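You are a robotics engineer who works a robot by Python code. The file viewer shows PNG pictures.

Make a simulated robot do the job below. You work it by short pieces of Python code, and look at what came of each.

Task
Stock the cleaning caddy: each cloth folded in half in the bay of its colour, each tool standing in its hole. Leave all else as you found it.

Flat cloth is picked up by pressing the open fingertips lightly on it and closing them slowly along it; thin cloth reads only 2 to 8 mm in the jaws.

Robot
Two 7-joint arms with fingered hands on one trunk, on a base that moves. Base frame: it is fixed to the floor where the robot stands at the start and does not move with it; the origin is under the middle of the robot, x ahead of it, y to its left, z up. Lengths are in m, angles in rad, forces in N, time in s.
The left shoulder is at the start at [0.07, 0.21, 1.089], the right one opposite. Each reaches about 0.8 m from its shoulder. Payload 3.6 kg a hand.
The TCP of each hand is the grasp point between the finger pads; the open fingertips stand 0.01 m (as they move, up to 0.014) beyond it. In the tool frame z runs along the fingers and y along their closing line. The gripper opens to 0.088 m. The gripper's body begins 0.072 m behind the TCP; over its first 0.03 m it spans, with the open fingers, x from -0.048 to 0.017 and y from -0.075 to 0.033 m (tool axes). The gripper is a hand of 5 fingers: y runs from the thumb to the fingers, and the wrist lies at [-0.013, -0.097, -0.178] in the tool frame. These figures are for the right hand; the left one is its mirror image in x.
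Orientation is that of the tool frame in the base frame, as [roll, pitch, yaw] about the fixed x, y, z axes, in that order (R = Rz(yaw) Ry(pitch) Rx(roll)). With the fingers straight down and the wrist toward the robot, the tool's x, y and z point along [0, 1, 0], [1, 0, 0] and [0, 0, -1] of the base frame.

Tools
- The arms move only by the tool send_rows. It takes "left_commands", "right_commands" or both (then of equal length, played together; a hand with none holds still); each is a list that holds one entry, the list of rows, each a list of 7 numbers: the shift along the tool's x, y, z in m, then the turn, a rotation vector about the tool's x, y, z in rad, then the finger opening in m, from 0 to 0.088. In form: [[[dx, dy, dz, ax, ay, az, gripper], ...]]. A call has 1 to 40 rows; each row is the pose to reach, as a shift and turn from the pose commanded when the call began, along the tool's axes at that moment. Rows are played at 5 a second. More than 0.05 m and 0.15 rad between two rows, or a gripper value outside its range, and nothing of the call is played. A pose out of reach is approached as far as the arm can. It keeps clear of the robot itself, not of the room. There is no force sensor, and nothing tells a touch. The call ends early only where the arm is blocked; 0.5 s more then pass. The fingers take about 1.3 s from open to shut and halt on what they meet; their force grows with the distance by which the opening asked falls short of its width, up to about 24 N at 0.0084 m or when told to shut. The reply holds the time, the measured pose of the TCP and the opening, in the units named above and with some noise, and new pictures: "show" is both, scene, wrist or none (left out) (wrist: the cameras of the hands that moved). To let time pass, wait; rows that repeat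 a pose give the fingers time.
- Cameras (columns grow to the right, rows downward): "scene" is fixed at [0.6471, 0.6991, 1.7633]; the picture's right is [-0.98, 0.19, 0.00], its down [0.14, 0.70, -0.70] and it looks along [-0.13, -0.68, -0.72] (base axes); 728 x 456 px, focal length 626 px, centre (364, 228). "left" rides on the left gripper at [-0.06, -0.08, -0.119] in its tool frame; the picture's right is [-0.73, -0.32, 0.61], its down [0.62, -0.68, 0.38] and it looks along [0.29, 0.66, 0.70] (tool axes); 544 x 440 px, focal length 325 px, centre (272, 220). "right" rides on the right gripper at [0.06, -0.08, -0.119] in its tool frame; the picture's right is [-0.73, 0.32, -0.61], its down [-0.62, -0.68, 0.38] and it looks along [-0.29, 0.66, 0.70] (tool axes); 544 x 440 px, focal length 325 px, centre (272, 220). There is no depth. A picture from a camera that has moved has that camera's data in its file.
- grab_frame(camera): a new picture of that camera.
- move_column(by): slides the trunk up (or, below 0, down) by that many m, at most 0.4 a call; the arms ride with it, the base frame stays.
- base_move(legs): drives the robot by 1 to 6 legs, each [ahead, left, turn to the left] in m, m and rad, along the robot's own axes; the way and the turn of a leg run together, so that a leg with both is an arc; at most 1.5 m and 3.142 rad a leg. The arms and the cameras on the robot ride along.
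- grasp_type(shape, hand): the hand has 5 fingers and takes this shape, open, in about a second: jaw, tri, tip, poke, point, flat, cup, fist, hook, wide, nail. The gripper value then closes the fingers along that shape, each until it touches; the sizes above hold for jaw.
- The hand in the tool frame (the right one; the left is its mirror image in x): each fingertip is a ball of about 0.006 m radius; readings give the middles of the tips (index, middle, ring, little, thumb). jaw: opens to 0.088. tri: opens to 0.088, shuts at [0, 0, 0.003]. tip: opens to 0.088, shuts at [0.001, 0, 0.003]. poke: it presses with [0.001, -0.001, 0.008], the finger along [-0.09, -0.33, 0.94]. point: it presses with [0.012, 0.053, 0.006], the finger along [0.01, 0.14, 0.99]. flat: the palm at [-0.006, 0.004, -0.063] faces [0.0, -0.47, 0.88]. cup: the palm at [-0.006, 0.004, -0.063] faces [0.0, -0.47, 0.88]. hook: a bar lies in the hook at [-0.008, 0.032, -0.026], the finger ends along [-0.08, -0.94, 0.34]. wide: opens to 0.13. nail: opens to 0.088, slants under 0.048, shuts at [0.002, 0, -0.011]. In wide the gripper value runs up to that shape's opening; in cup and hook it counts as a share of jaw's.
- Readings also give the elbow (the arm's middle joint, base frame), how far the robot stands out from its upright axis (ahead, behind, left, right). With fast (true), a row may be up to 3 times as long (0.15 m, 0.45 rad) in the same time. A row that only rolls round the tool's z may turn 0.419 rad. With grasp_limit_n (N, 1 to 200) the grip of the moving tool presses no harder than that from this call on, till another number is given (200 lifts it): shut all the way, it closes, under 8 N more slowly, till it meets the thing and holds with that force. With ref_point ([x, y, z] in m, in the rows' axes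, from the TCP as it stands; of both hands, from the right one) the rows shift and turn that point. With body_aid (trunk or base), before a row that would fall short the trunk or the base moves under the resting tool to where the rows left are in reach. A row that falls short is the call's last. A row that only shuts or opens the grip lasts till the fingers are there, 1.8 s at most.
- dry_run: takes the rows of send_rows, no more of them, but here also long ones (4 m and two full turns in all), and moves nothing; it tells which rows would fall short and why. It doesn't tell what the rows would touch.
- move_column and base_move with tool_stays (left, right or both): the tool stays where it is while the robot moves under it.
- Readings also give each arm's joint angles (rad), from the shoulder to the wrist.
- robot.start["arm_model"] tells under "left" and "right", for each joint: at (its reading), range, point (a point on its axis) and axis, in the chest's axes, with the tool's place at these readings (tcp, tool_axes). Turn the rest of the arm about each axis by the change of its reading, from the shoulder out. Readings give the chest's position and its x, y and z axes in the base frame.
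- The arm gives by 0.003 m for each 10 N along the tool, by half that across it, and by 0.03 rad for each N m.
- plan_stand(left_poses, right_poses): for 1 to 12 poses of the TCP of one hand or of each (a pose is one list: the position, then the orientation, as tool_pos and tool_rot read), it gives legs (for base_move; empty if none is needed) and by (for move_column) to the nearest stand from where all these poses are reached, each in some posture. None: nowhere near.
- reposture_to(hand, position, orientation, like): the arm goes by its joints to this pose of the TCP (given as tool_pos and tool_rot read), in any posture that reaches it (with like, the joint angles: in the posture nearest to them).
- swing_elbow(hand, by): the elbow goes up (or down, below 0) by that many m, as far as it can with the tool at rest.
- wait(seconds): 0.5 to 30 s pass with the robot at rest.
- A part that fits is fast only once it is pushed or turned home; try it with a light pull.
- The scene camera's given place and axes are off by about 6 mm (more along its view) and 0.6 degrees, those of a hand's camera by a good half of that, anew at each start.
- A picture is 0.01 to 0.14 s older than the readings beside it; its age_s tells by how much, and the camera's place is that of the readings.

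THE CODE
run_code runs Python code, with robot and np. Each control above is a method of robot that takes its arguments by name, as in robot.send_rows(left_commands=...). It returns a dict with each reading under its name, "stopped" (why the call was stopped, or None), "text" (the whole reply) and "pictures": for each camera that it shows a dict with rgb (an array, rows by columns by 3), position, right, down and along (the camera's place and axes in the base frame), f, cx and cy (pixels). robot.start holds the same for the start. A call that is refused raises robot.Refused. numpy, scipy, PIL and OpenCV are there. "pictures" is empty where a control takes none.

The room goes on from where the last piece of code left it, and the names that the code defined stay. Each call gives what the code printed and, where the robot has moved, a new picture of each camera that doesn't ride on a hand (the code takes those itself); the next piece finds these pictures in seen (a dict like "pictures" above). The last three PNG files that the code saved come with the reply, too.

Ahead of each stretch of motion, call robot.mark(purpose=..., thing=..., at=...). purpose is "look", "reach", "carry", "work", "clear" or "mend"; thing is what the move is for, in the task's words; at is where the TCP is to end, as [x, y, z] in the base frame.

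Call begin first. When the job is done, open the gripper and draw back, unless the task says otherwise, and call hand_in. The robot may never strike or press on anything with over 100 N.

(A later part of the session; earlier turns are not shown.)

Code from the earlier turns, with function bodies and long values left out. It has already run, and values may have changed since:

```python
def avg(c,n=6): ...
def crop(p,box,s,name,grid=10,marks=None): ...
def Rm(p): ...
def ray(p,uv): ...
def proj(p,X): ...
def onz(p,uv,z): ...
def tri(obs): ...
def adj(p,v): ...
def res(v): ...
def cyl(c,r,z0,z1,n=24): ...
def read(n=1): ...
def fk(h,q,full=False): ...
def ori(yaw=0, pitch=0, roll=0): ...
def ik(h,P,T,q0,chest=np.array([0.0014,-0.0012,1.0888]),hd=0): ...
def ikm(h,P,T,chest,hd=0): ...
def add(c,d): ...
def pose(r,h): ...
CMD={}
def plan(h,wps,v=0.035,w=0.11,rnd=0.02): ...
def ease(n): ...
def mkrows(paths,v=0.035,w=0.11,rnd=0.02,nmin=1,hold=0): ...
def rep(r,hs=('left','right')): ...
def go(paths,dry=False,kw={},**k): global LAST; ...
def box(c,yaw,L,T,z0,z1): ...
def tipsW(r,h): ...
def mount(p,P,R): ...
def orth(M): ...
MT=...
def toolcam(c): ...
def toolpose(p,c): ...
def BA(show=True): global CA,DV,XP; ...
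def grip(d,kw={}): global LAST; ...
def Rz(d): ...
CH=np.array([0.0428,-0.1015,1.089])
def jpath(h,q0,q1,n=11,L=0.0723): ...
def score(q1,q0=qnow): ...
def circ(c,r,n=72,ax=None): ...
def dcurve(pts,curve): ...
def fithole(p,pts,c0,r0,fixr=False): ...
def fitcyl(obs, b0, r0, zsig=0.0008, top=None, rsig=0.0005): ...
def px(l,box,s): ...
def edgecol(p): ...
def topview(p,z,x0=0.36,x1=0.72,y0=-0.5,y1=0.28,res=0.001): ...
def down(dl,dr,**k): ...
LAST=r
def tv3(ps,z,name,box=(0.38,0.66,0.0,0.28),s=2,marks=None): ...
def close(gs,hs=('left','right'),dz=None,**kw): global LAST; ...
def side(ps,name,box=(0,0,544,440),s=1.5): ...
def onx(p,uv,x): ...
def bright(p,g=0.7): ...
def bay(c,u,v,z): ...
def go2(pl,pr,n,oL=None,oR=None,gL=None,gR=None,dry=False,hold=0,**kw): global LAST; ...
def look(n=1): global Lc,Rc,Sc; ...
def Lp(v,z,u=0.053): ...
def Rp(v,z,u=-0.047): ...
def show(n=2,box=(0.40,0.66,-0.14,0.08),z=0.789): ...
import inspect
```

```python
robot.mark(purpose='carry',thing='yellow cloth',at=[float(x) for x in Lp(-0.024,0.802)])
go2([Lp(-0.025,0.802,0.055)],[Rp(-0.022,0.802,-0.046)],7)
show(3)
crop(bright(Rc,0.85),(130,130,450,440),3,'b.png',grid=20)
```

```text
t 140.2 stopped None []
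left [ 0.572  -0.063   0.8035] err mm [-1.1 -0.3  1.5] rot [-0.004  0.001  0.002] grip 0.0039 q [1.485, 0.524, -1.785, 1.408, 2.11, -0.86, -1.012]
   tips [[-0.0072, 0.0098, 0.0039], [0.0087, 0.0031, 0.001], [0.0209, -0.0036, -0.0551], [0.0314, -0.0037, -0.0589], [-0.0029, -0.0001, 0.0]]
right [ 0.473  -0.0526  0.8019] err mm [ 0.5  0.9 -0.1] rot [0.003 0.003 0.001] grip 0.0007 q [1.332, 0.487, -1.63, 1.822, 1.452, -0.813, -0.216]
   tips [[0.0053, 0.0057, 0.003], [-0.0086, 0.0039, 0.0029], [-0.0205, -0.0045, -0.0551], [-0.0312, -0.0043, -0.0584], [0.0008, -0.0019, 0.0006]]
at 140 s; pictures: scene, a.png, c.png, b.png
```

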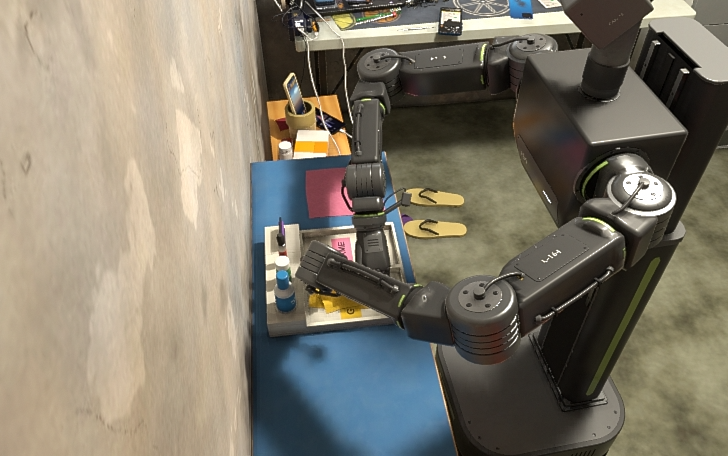

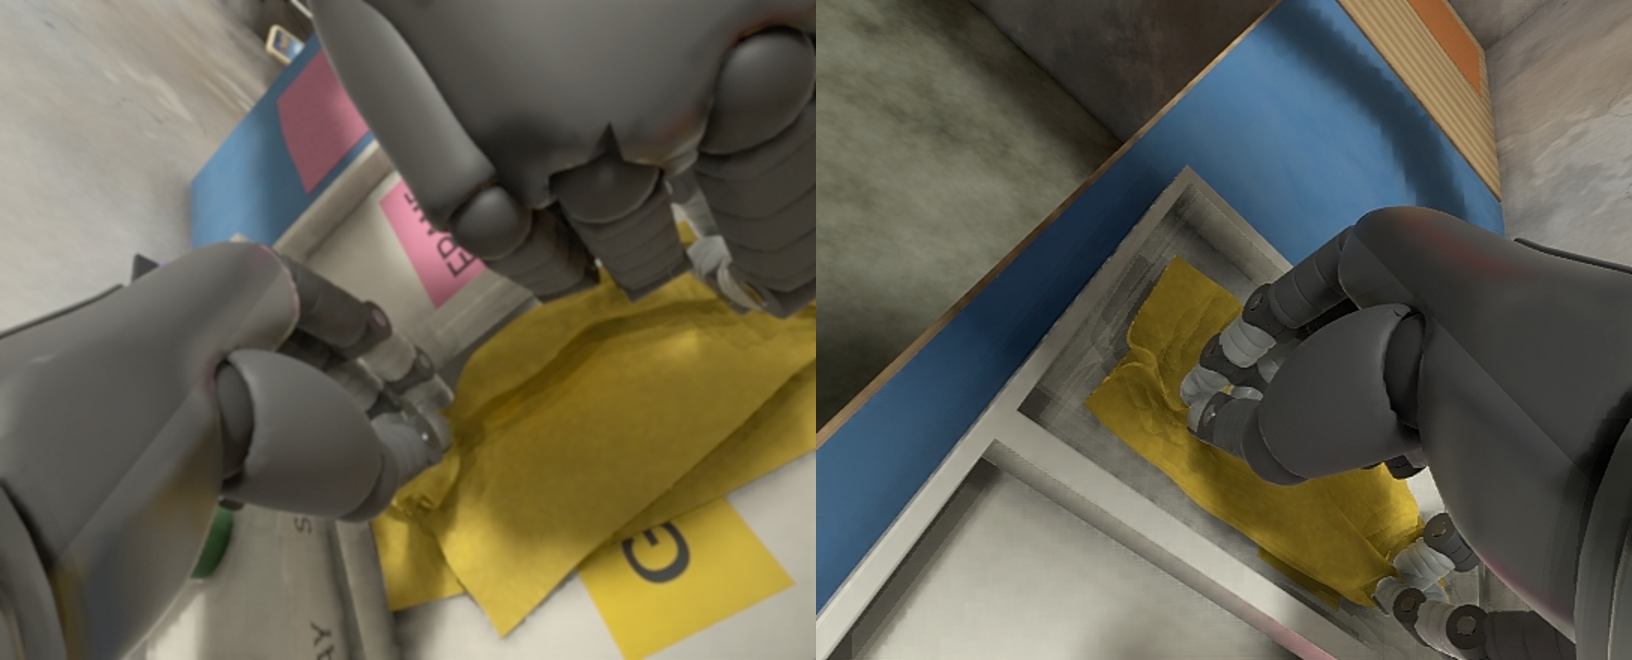

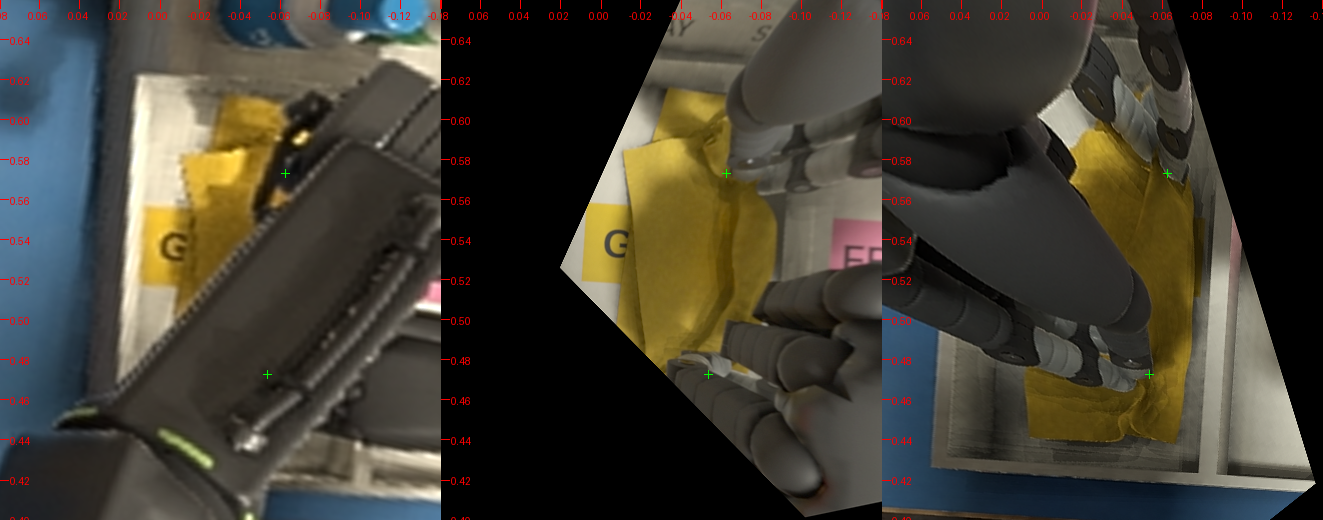

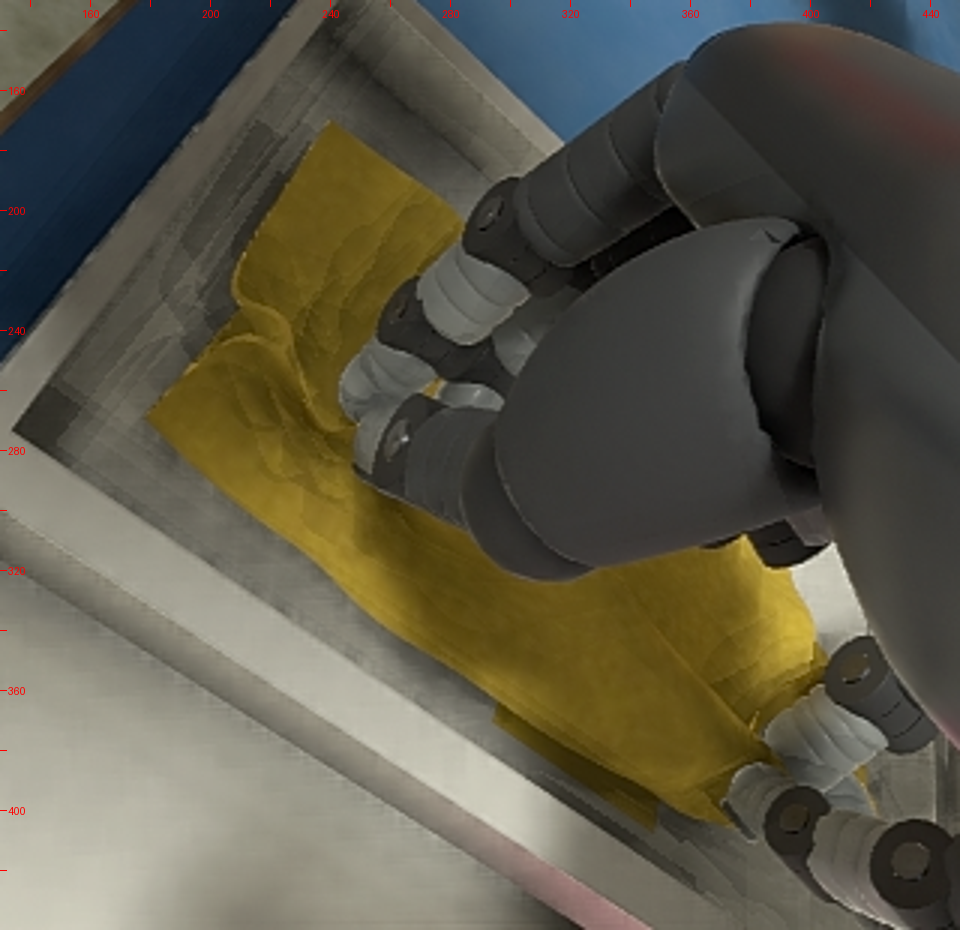

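```python
robot.mark(purpose='clear',thing='yellow cloth',at=[float(x) for x in Lp(-0.022,0.87,0.055)])
go2([Lp(-0.023,0.802,0.055)],[Rp(-0.022,0.801,-0.046)],4,gL=0.02,gR=0.028,hold=1)
go2([Lp(-0.022,0.825,0.055),Lp(-0.02,0.87,0.055)],[Rp(-0.022,0.825,-0.046),Rp(-0.03,0.87,-0.048)],8,gL=0.033,gR=0.033)
show(3)
crop(bright(Rc,0.85),(130,160,450,440),3,'b.png',grid=20)
```

```text
t 142.6 stopped None []
left [ 0.572 -0.06   0.802] err mm [-1.3  0.7  0. ] rot [-0.004  0.001  0.002] grip 0.02 q [1.484, 0.527, -1.784, 1.408, 2.11, -0.862, -1.018]
   tips [[-0.0077, 0.0163, 0.0045], [0.0077, 0.016, 0.0032], [0.0203, -0.0052, -0.0467], [0.0309, -0.0053, -0.0527], [-0.0004, -0.017, 0.0024]]
right [ 0.4729 -0.0527  0.8012] err mm [0.4 0.8 0.2] rot [0.003 0.003 0.001] grip 0.0265 q [1.33, 0.485, -1.628, 1.817, 1.454, -0.812, -0.22]
   tips [[0.007, 0.0199, 0.0033], [-0.007, 0.0198, 0.0023], [-0.0209, -0.0061, -0.0458], [-0.0309, -0.0062, -0.0514], [-0.001, -0.0205, 0.0033]]
t 144.8 stopped None []
left [ 0.5723 -0.0573  0.8711] err mm [-1.1  0.4  1.1] rot [-0.004  0.001  0.002] grip 0.0325 q [1.623, 0.564, -1.777, 1.471, 2.166, -0.939, -0.949]
   tips [[-0.0082, 0.0225, 0.0042], [0.0075, 0.0211, 0.0024], [0.0203, -0.0052, -0.0467], [0.0309, -0.0053, -0.0527], [0.0003, -0.0232, 0.0022]]
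right [ 0.4705 -0.0611  0.869 ] err mm [ 0.5  0.3 -1. ] rot [0.001 0.003 0.001] grip 0.0322 q [1.454, 0.531, -1.564, 1.902, 1.564, -0.904, -0.176]
   tips [[0.0071, 0.0216, 0.0029], [-0.0068, 0.0219, 0.0026], [-0.0209, -0.0061, -0.0458], [-0.0309, -0.0062, -0.0514], [0.0005, -0.0236, 0.0027]]
at 145 s; pictures: scene, a.png, c.png, b.png
```

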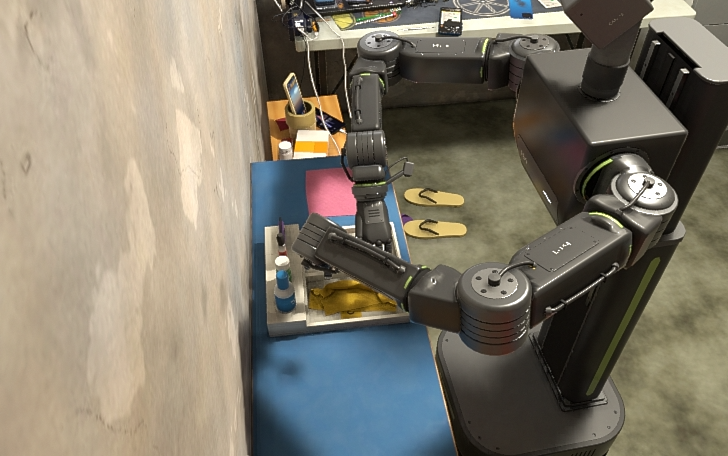

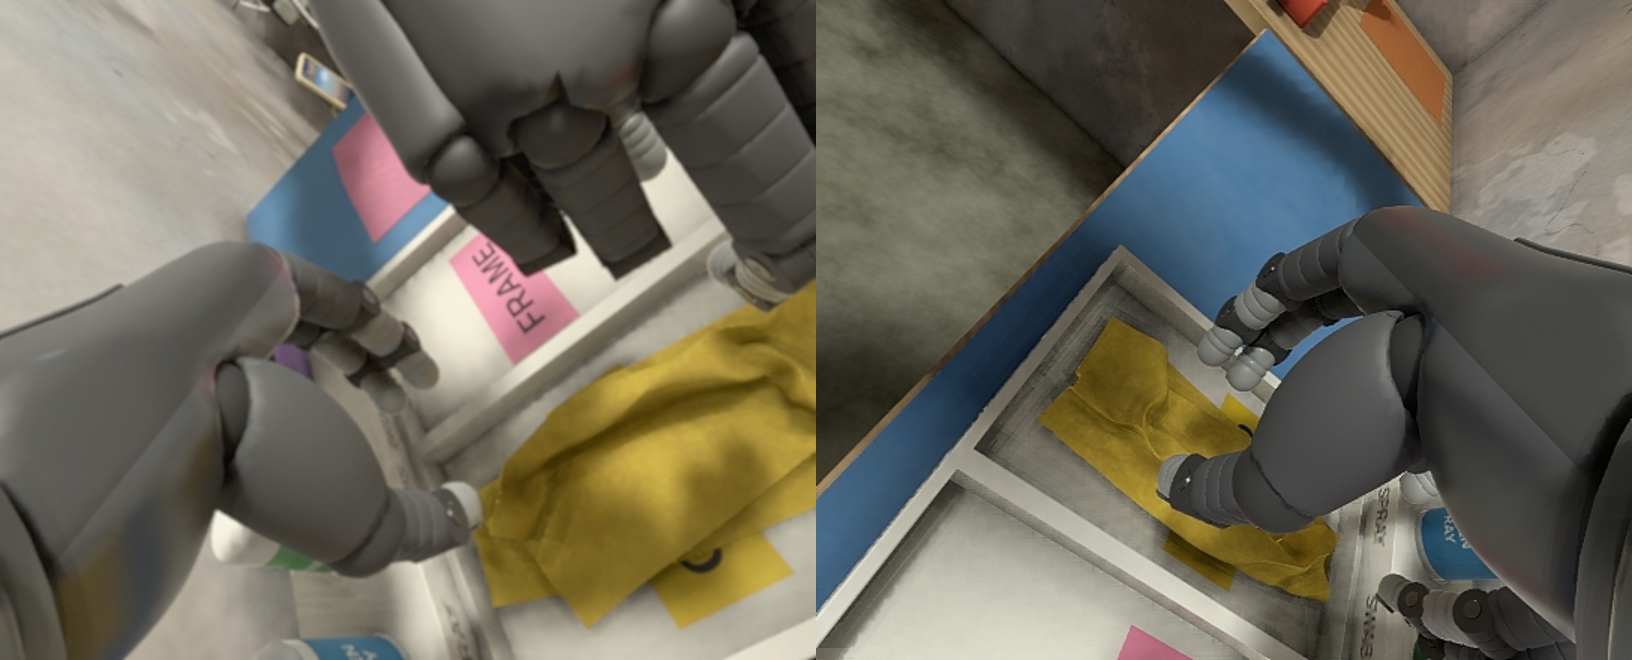

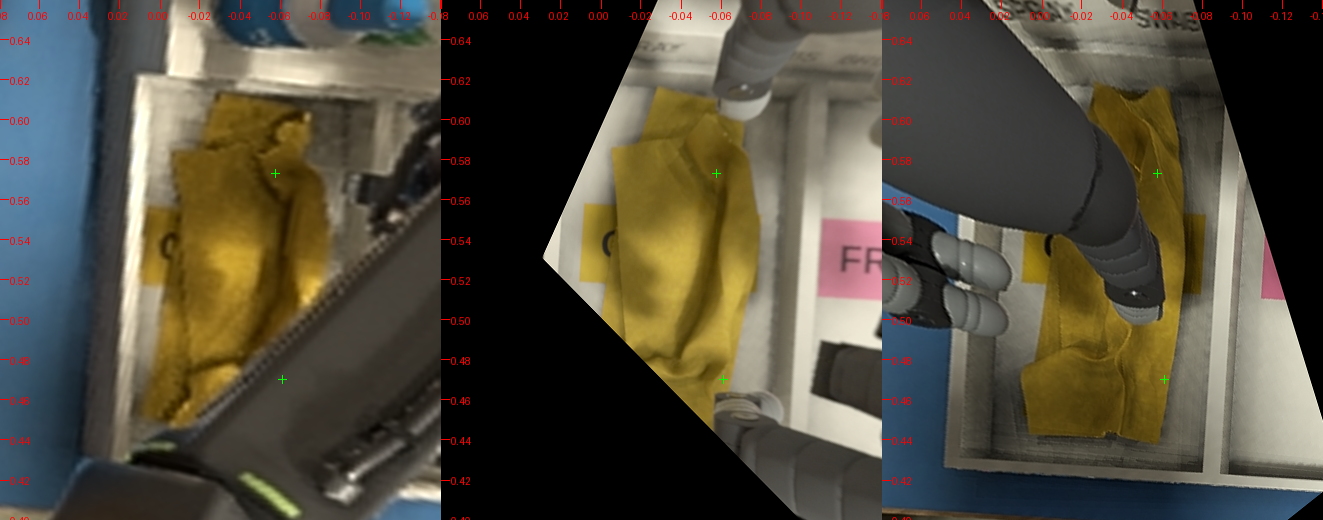

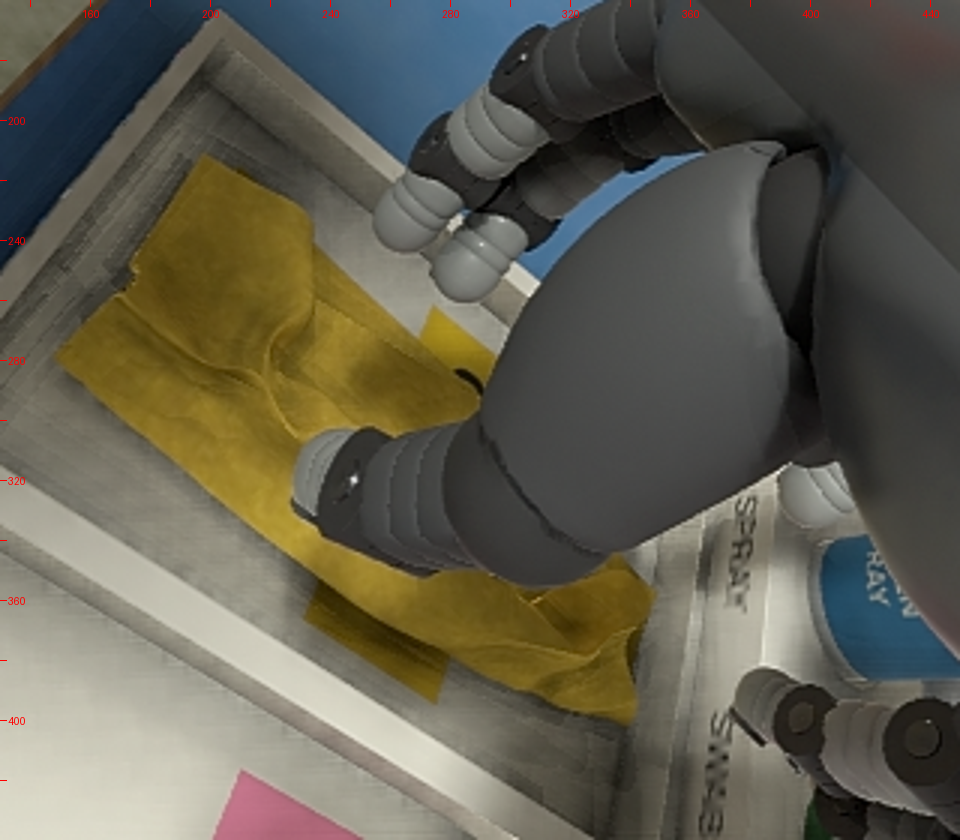

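```python
look(5)
crop(bright(Lc),(300,170,544,440),4,'a.png',grid=20)
crop(Sc,(295,265,405,330),12,'b.png')
tv3([Sc,bright(Lc),bright(Rc,0.85)],0.792,'c.png',box=(0.42,0.63,-0.10,0.035),s=4)
```

```text
at 145 s; pictures: a.png, b.png, c.png
```

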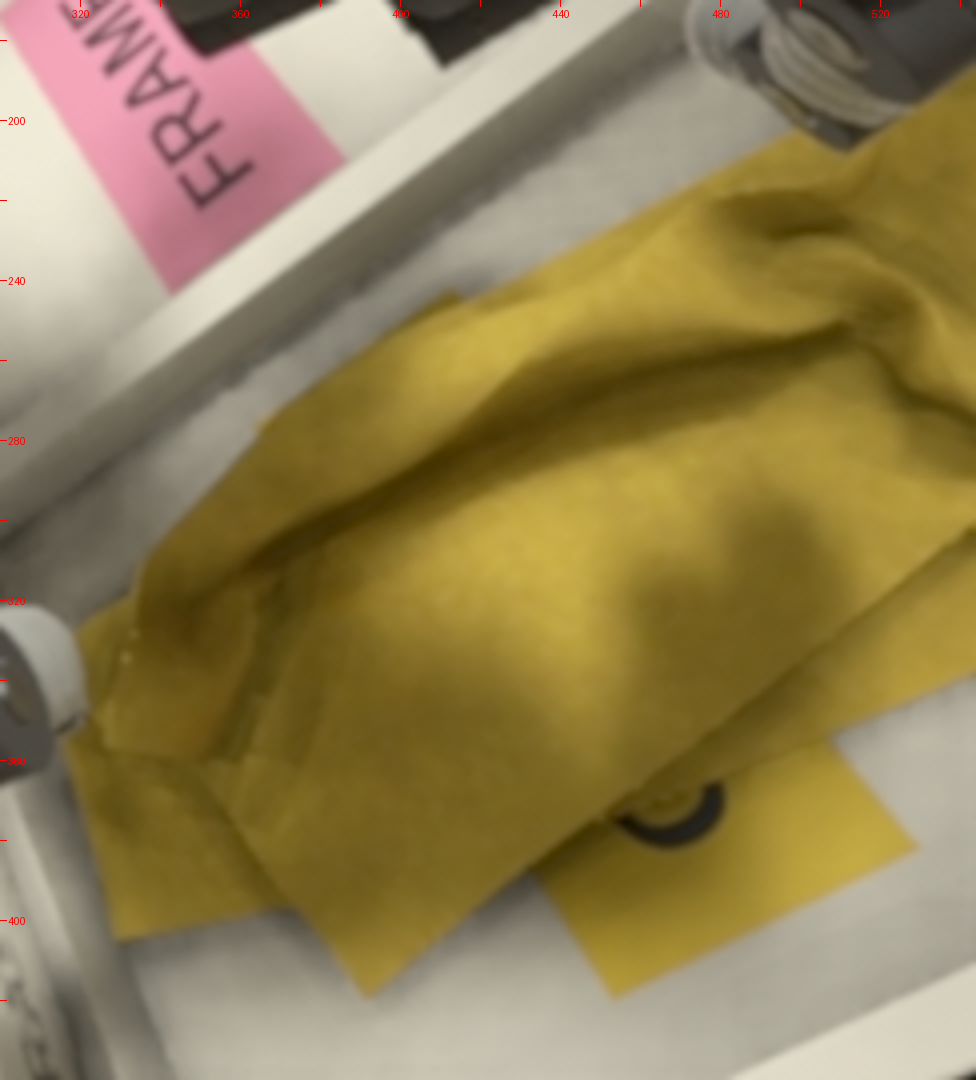

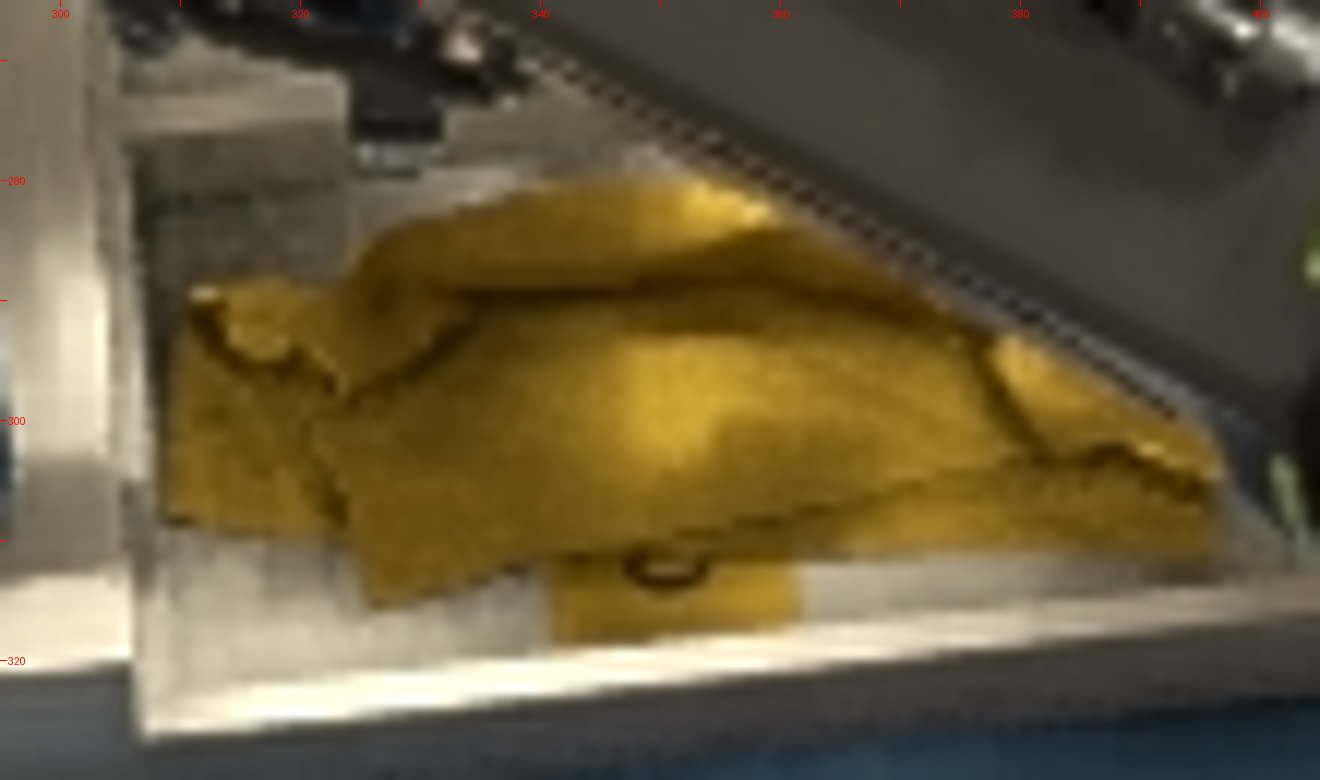

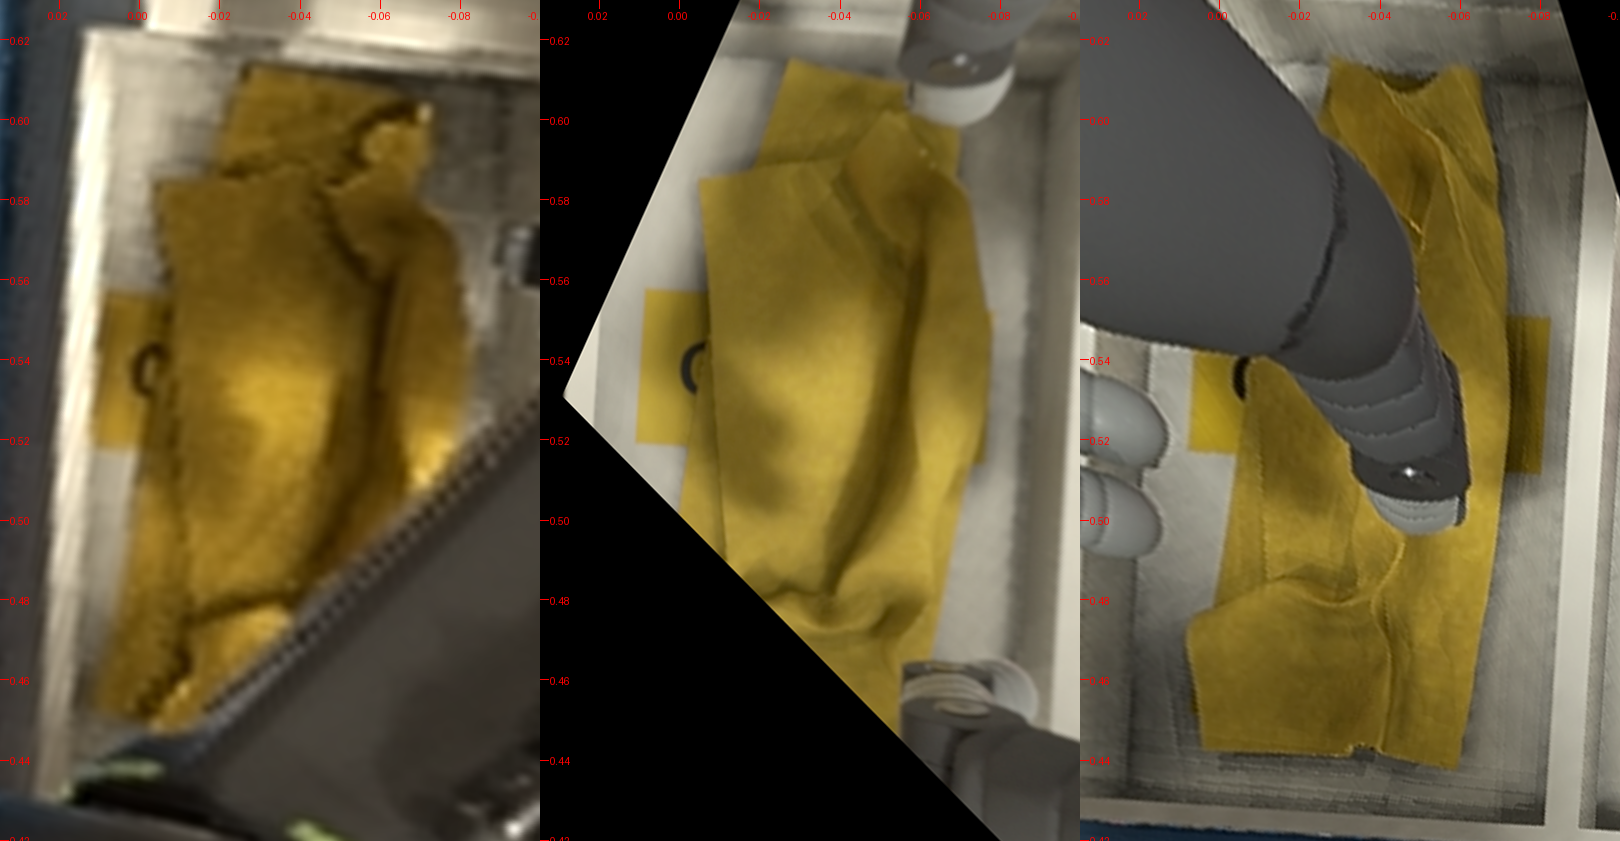

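```python
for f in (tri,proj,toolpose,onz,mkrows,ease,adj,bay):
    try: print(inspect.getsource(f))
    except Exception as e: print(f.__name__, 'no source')
import inspect
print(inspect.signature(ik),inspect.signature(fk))
crop(bright(Lc),(280,60,544,260),4,'a.png',grid=20)
crop(bright(Rc,0.7),(340,340,544,440),6,'b.png',grid=20)
```

```text
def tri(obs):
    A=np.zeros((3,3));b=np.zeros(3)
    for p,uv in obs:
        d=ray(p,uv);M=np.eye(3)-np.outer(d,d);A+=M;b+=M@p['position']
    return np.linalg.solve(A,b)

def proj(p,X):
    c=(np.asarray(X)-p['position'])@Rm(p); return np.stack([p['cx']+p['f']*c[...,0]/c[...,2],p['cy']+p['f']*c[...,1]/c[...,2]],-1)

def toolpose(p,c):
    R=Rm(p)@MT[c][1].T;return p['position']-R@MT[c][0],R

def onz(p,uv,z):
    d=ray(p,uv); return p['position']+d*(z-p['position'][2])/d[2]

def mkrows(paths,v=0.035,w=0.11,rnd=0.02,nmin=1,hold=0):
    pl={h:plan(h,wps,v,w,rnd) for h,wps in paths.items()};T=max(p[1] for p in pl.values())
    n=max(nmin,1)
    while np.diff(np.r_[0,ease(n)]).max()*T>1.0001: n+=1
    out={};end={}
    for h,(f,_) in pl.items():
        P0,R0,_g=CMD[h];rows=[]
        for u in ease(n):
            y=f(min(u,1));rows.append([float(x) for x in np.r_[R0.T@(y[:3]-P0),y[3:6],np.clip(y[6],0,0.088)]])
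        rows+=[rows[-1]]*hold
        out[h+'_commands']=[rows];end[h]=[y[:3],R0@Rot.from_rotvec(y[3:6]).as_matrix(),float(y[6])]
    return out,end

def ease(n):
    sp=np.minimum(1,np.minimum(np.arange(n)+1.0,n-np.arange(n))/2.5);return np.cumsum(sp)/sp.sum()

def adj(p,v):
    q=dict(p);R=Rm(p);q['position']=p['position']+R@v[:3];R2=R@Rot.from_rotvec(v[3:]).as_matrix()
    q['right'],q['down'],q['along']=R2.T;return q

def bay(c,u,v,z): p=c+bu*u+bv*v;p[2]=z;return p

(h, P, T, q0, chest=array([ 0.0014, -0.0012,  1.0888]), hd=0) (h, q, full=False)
at 145 s; pictures: a.png, b.png
```

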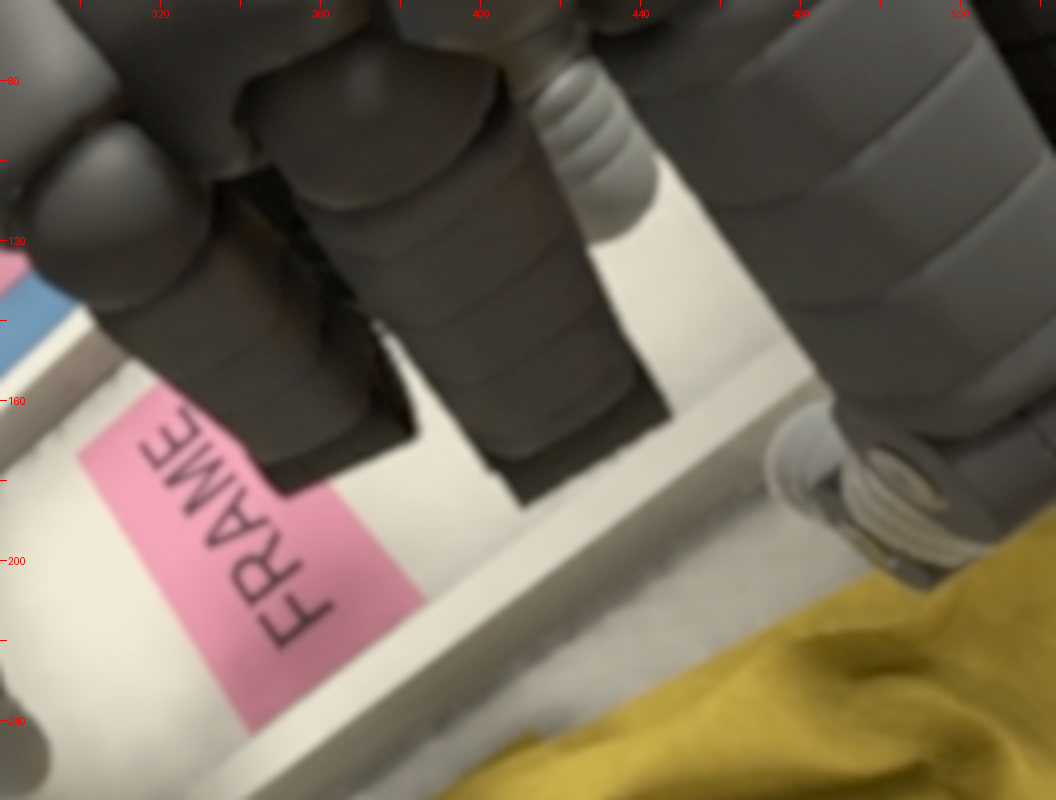

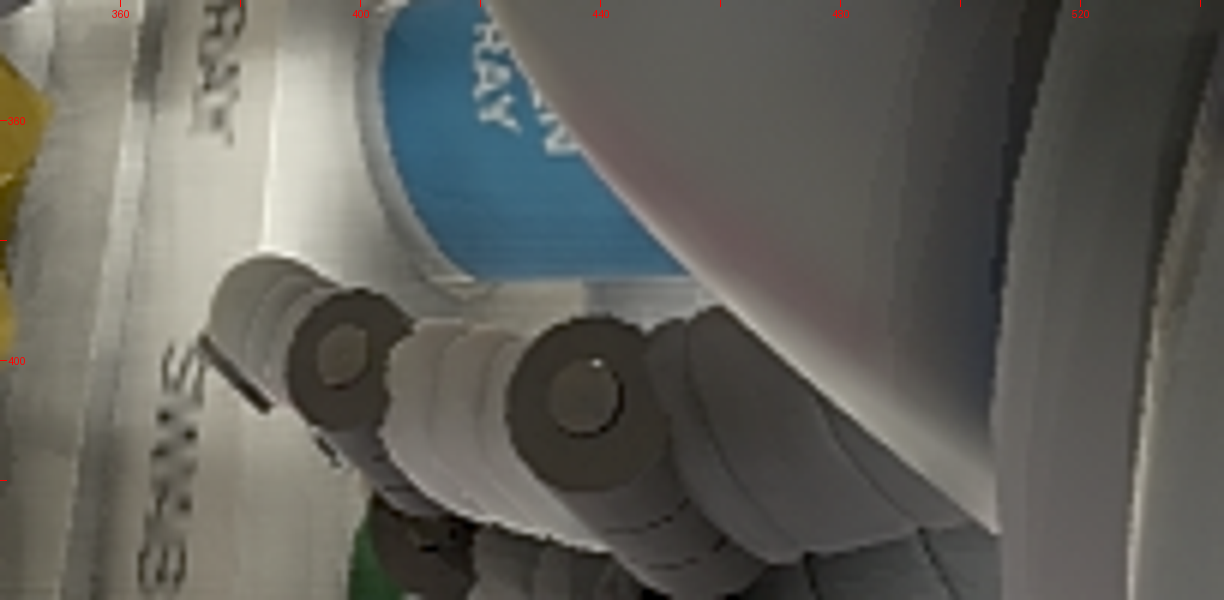

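```python
Pr,Rr=pose(LAST,'right')
for uv,xt in (((351,183),-0.039),((384,168),-0.028),((411,186),-0.028),((447,164),-0.015)):
    d=Rr.T@ray(Lc,uv);o=Rr.T@(Lc['position']-Pr)
    for dx in (-0.003,0,0.003): print(uv,(o+d*(xt+dx-o[0])/d[0]).round(4),end=' ')
    print()
pA=np.array([0.581,-0.275,0]);pD=np.array([0.414,-0.263,0])
eu=(pA-pD)/np.linalg.norm(pA-pD);ev=np.array([-eu[1],eu[0],0]);PY=np.degrees(np.arctan2(eu[1],eu[0]));print(PY)
pm=(pA+pD)/2
def pk(u,v,z): p=pm+eu*u+ev*v;p[2]=z;return p
go({'left':[(pk(0.052,-0.024,0.83),ori(PY-90,1),0.027),(pk(0.052,-0.024,0.787),ori(PY-90,1),0.027)],'right':[(pk(-0.052,-0.024,0.83),ori(PY+90,0.7),0.027),(pk(-0.052,-0.024,0.787),ori(PY+90,0.7),0.027)]},dry=True)
qL=np.array(LAST['left_joint angles']);qR=np.array(LAST['right_joint angles'])
for z in (0.787,0.95):
  for y in (0,0.08,0.16):
    print(z,y,ik('left',pk(0.052,-0.024+y,z),ori(PY-90,1),qL,CH));print('     ',ik('right',pk(-0.052,-0.024+y,z),ori(PY+90,1),qR,CH))
```

```text
(351, 183) [-0.042   0.0639 -0.0934] (351, 183) [-0.039   0.1088 -0.1451] (351, 183) [-0.036   0.1536 -0.1967] 
(384, 168) [-0.031  -0.0225  0.0135] (384, 168) [-0.028  -0.0583  0.057 ] (384, 168) [-0.025  -0.094   0.1006] 
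(411, 186) [-0.031   0.019  -0.0201] (411, 186) [-0.028  -0.0034  0.0127] (411, 186) [-0.025  -0.0258  0.0454] 
(447, 164) [-0.018   0.0204 -0.0194] (447, 164) [-0.015   0.0112 -0.0056] (447, 164) [-0.012   0.002   0.0082] 
-4.109997961274778
10 rows every row is in reach
left fingertips at the last pose, as now bent (base frame): [[0.537, -0.318, 0.784], [0.552, -0.32, 0.785], [0.568, -0.293, 0.835], [0.578, -0.292, 0.841], [0.548, -0.274, 0.785]]
right fingertips at the last pose, as now bent (base frame): [[0.438, -0.267, 0.784], [0.452, -0.268, 0.784], [0.464, -0.297, 0.833], [0.474, -0.299, 0.839], [0.442, -0.312, 0.784]]
0.787 0 (array([ 1.4272, -0.1604, -1.8295,  0.8878,  2.1073, -0.7871, -0.8442]), np.float64(7.391299297130985e-07), np.float64(1.274442100180366e-06), array([0.4049, 0.0332, 1.0396]))
      (array([ 1.2246,  1.1847, -1.5867,  2.0093,  1.8258, -0.836 , -0.8972]), np.float64(4.5004699810463774e-07), np.float64(1.9602751806318013e-06), array([ 0.2445, -0.5838,  1.0413]))
0.787 0.08 (array([ 1.4633,  0.1027, -1.8428,  1.1694,  2.0847, -0.7523, -0.8429]), np.float64(2.7847235083148955e-07), np.float64(3.7281428244439847e-07), array([0.4161, 0.1136, 1.0488]))
      (array([ 1.2658,  0.973 , -1.6298,  2.0229,  1.6379, -0.782 , -0.5945]), np.float64(2.7214732040807435e-07), np.float64(1.1116710237852064e-06), array([ 0.2978, -0.5478,  1.0295]))
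0.787 0.16 (array([ 1.471 ,  0.3273, -1.8356,  1.3272,  2.0918, -0.7752, -0.9252]), np.float64(1.3286511470788138e-07), np.float64(1.1461669571210956e-07), array([0.408 , 0.182 , 1.0521]))
      (array([ 1.2943,  0.7328, -1.6572,  1.9635,  1.4842, -0.7635, -0.3376]), np.float64(1.115407776916833e-07), np.float64(4.2732837724126134e-07), array([ 0.3481, -0.4943,  1.0202]))
0.95 0 (array([ 1.7377, -0.1095, -1.7279,  1.0054,  2.2062, -0.9665, -0.6838]), np.float64(5.292060850930984e-07), np.float64(1.2334447002266237e-06), array([0.4089, 0.048 , 1.1353]))
      (array([ 1.5052,  1.2319, -1.3739,  2.094 ,  2.0302, -1.1696, -0.694 ]), np.float64(4.1695372255920865e-07), np.float64(1.1811894541549408e-06), array([ 0.2396, -0.5903,  1.0873]))
0.95 0.08 (array([ 1.7561,  0.148 , -1.7392,  1.2636,  2.1971, -0.9499, -0.6969]), np.float64(2.0424020811056657e-07), np.float64(5.672461740327566e-07), array([0.4138, 0.1269, 1.1415]))
      (array([ 1.5261,  1.0068, -1.3958,  2.1079,  1.8943, -1.0917, -0.4461]), np.float64(2.8861109300828947e-07), np.float64(6.95479810261339e-07), array([ 0.2988, -0.5545,  1.0868]))
0.95 0.16 (array([ 1.7582,  0.3719, -1.7378,  1.4142,  2.2042, -0.9864, -0.7707]), np.float64(8.387264261255764e-08), np.float64(3.198251338678738e-07), array([0.4025, 0.1948, 1.14  ]))
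      (array([ 1.5601,  0.7574, -1.4386,  2.0472,  1.7709, -1.0367, -0.2391]), np.float64(1.499253572706973e-07), np.float64(2.640509975667434e-07), array([ 0.3533, -0.5003,  1.0914]))
at 145 s; pictures: scene
```

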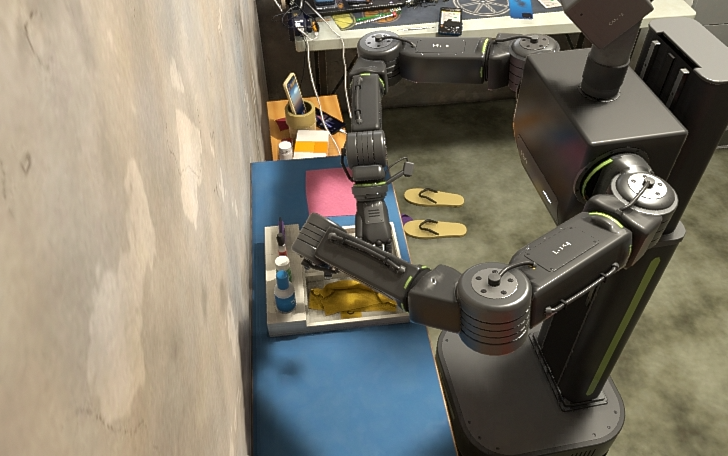

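```python
robot.mark(purpose='reach',thing='pink cloth',at=[float(x) for x in pk(0.052,-0.024,0.82)])
go2([pk(0.048,0.10,0.872),pk(0.052,0.0,0.85),pk(0.052,-0.024,0.82)],[pk(-0.052,0.09,0.872),pk(-0.052,0.0,0.85),pk(-0.052,-0.024,0.82)],11,oL=ori(PY-90,1),oR=ori(PY+90,0.7),gL=0.027,gR=0.027)
look(4)
side([bright(Lc),bright(Rc,0.85)],'a.png')
tv3([Sc,bright(Lc),Rc],0.784,'c.png',box=(0.38,0.62,-0.45,-0.22),marks=[CMD['left'][0],CMD['right'][0],pA,pD])
```

```text
t 148.1 stopped None []
left [ 0.547  -0.2971  0.8229] err mm [-0.6 -0.4  2.9] rot [-0.001  0.004  0.004] grip 0.0291 q [1.452, -0.108, -1.707, 0.988, 1.965, -0.855, -0.721]
   tips [[-0.0068, 0.0187, 0.0033], [0.0071, 0.0202, 0.0028], [0.0211, -0.0064, -0.0463], [0.0306, -0.0076, -0.0523], [0.0002, -0.0212, 0.0022]]
right [ 0.4447 -0.2902  0.82  ] err mm [ 0.8 -1.   0. ] rot [ 0.002 -0.002  0.002] grip 0.0291 q [1.269, 1.21, -1.527, 2.061, 1.84, -0.913, -0.836]
   tips [[0.007, 0.0196, 0.0036], [-0.007, 0.0202, 0.0031], [-0.0209, -0.0061, -0.0458], [-0.0309, -0.0062, -0.0514], [-0.0003, -0.0197, 0.0016]]
at 148 s; pictures: scene, a.png, c.png
```

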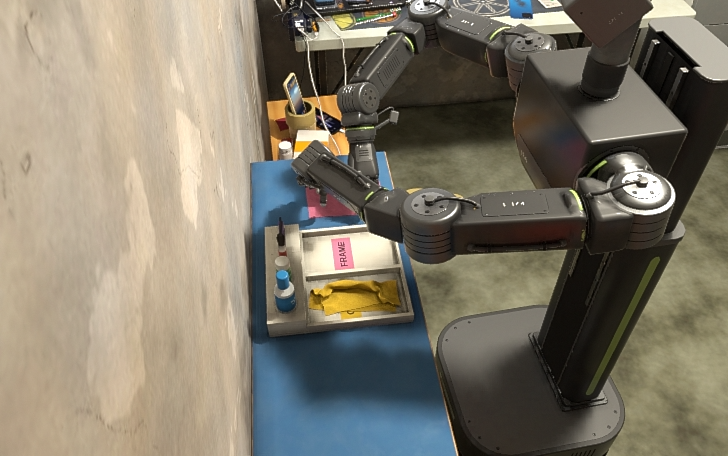

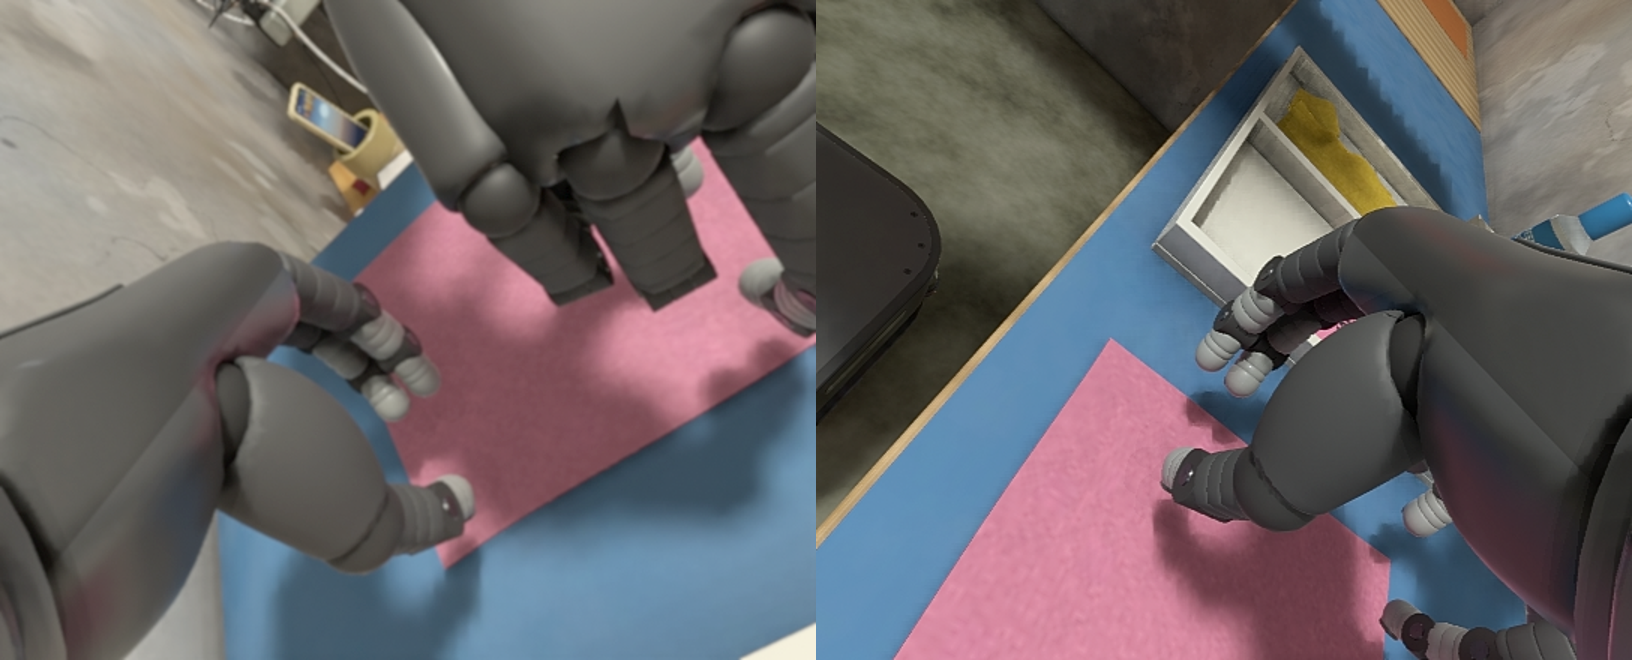

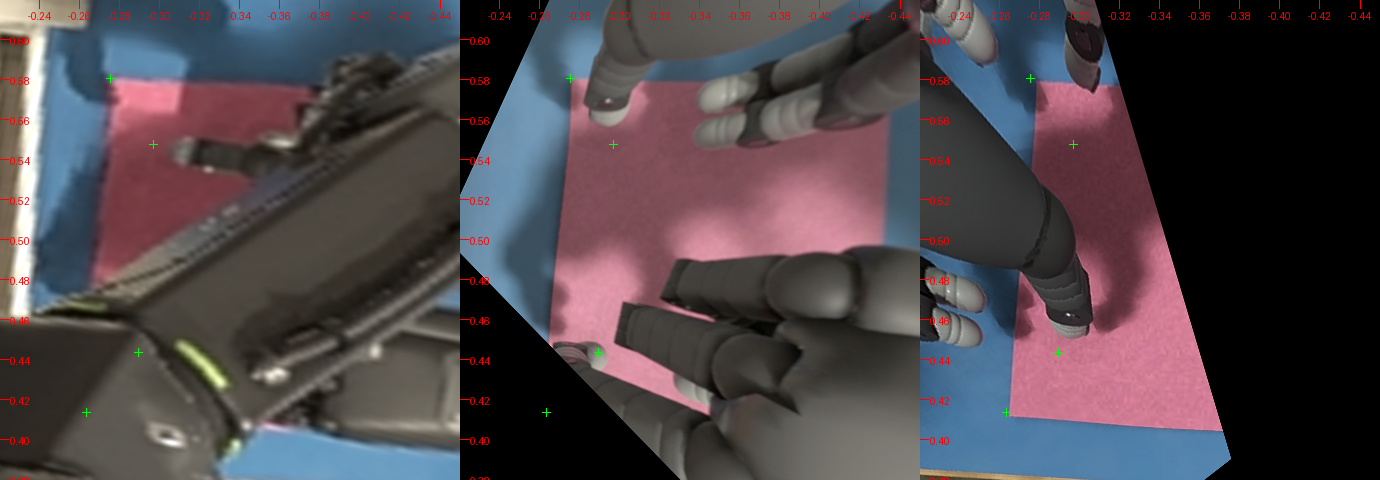

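```python
AL=(446/1.5,568.5/1.5);AR=((1390-816)/1.5,560/1.5);DR=((1111-816)/1.5,338/1.5);EL=(815/1.5,346/1.5)
print('tri A',tri([(Lc,AL),(Rc,AR)]))
for z in (0.783,0.7845,0.786):
    print(z,onz(Lc,AL,z),onz(Rc,AR,z),onz(Rc,DR,z),onz(Lc,EL,z))
print(toolpose(Lc,'left')[0] if 'left' in MT else MT.keys(), toolpose(Rc,'right')[0] if 'right' in MT else '')
r=robot.grab_frame(camera='left');print({k:r[k] for k in r if 'tool_pos' in k})
```

```text
tri A [ 0.582  -0.2768  0.7814]
0.783 [ 0.5808 -0.2759  0.783 ] [ 0.5804 -0.2778  0.783 ] [ 0.4124 -0.2637  0.783 ] [ 0.4488 -0.2638  0.783 ]
0.7845 [ 0.5799 -0.2754  0.7845] [ 0.5785 -0.2787  0.7845] [ 0.4121 -0.2647  0.7845] [ 0.4492 -0.2634  0.7845]
0.786 [ 0.5791 -0.2748  0.786 ] [ 0.5765 -0.2796  0.786 ] [ 0.4118 -0.2658  0.786 ] [ 0.4496 -0.2629  0.786 ]
dict_keys(['L', 'R']) 
{}
at 148 s; pictures: none, as the robot has not moved
```

```python
PY=-4.9
tl=np.array([0.5465,-0.2978,0.787]);tr=np.array([0.4445,-0.2912,0.787])
robot.mark(purpose='reach',thing='pink cloth',at=[float(x) for x in tl])
go2([tl+[0,0,0.012],tl],[tr+[0,0,0.012],tr],7,oL=ori(PY-90,1),oR=ori(PY+90,0.8),hold=1)
look(2)
side([bright(Lc),bright(Rc,0.85)],'a.png')
tv3([bright(Lc),Rc],0.784,'c.png',box=(0.38,0.62,-0.40,-0.24),s=3,marks=[CMD['left'][0],CMD['right'][0],pA,pD])
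```

```text
t 150.3 stopped None []
left [ 0.5446 -0.2978  0.791 ] err mm [-1.9  0.   4. ] rot [ 0.002 -0.005  0.001] grip 0.0261 q [1.354, -0.131, -1.656, 0.925, 1.878, -0.869, -0.777]
   tips [[-0.0075, 0.0187, 0.004], [0.0071, 0.0187, 0.0034], [0.0211, -0.0064, -0.0463], [0.0306, -0.0076, -0.0523], [-0.0003, -0.0198, 0.0021]]
right [ 0.4445 -0.2906  0.7908] err mm [0.  0.6 3.8] rot [ 0.    -0.002 -0.006] grip 0.0259 q [1.206, 1.196, -1.548, 2.025, 1.803, -0.848, -0.862]
   tips [[0.0066, 0.0176, 0.0032], [-0.0068, 0.0175, 0.0027], [-0.0203, -0.0056, -0.0482], [-0.0298, -0.0074, -0.0526], [0.0, -0.0182, 0.0019]]
at 151 s; pictures: scene, a.png, c.png
```

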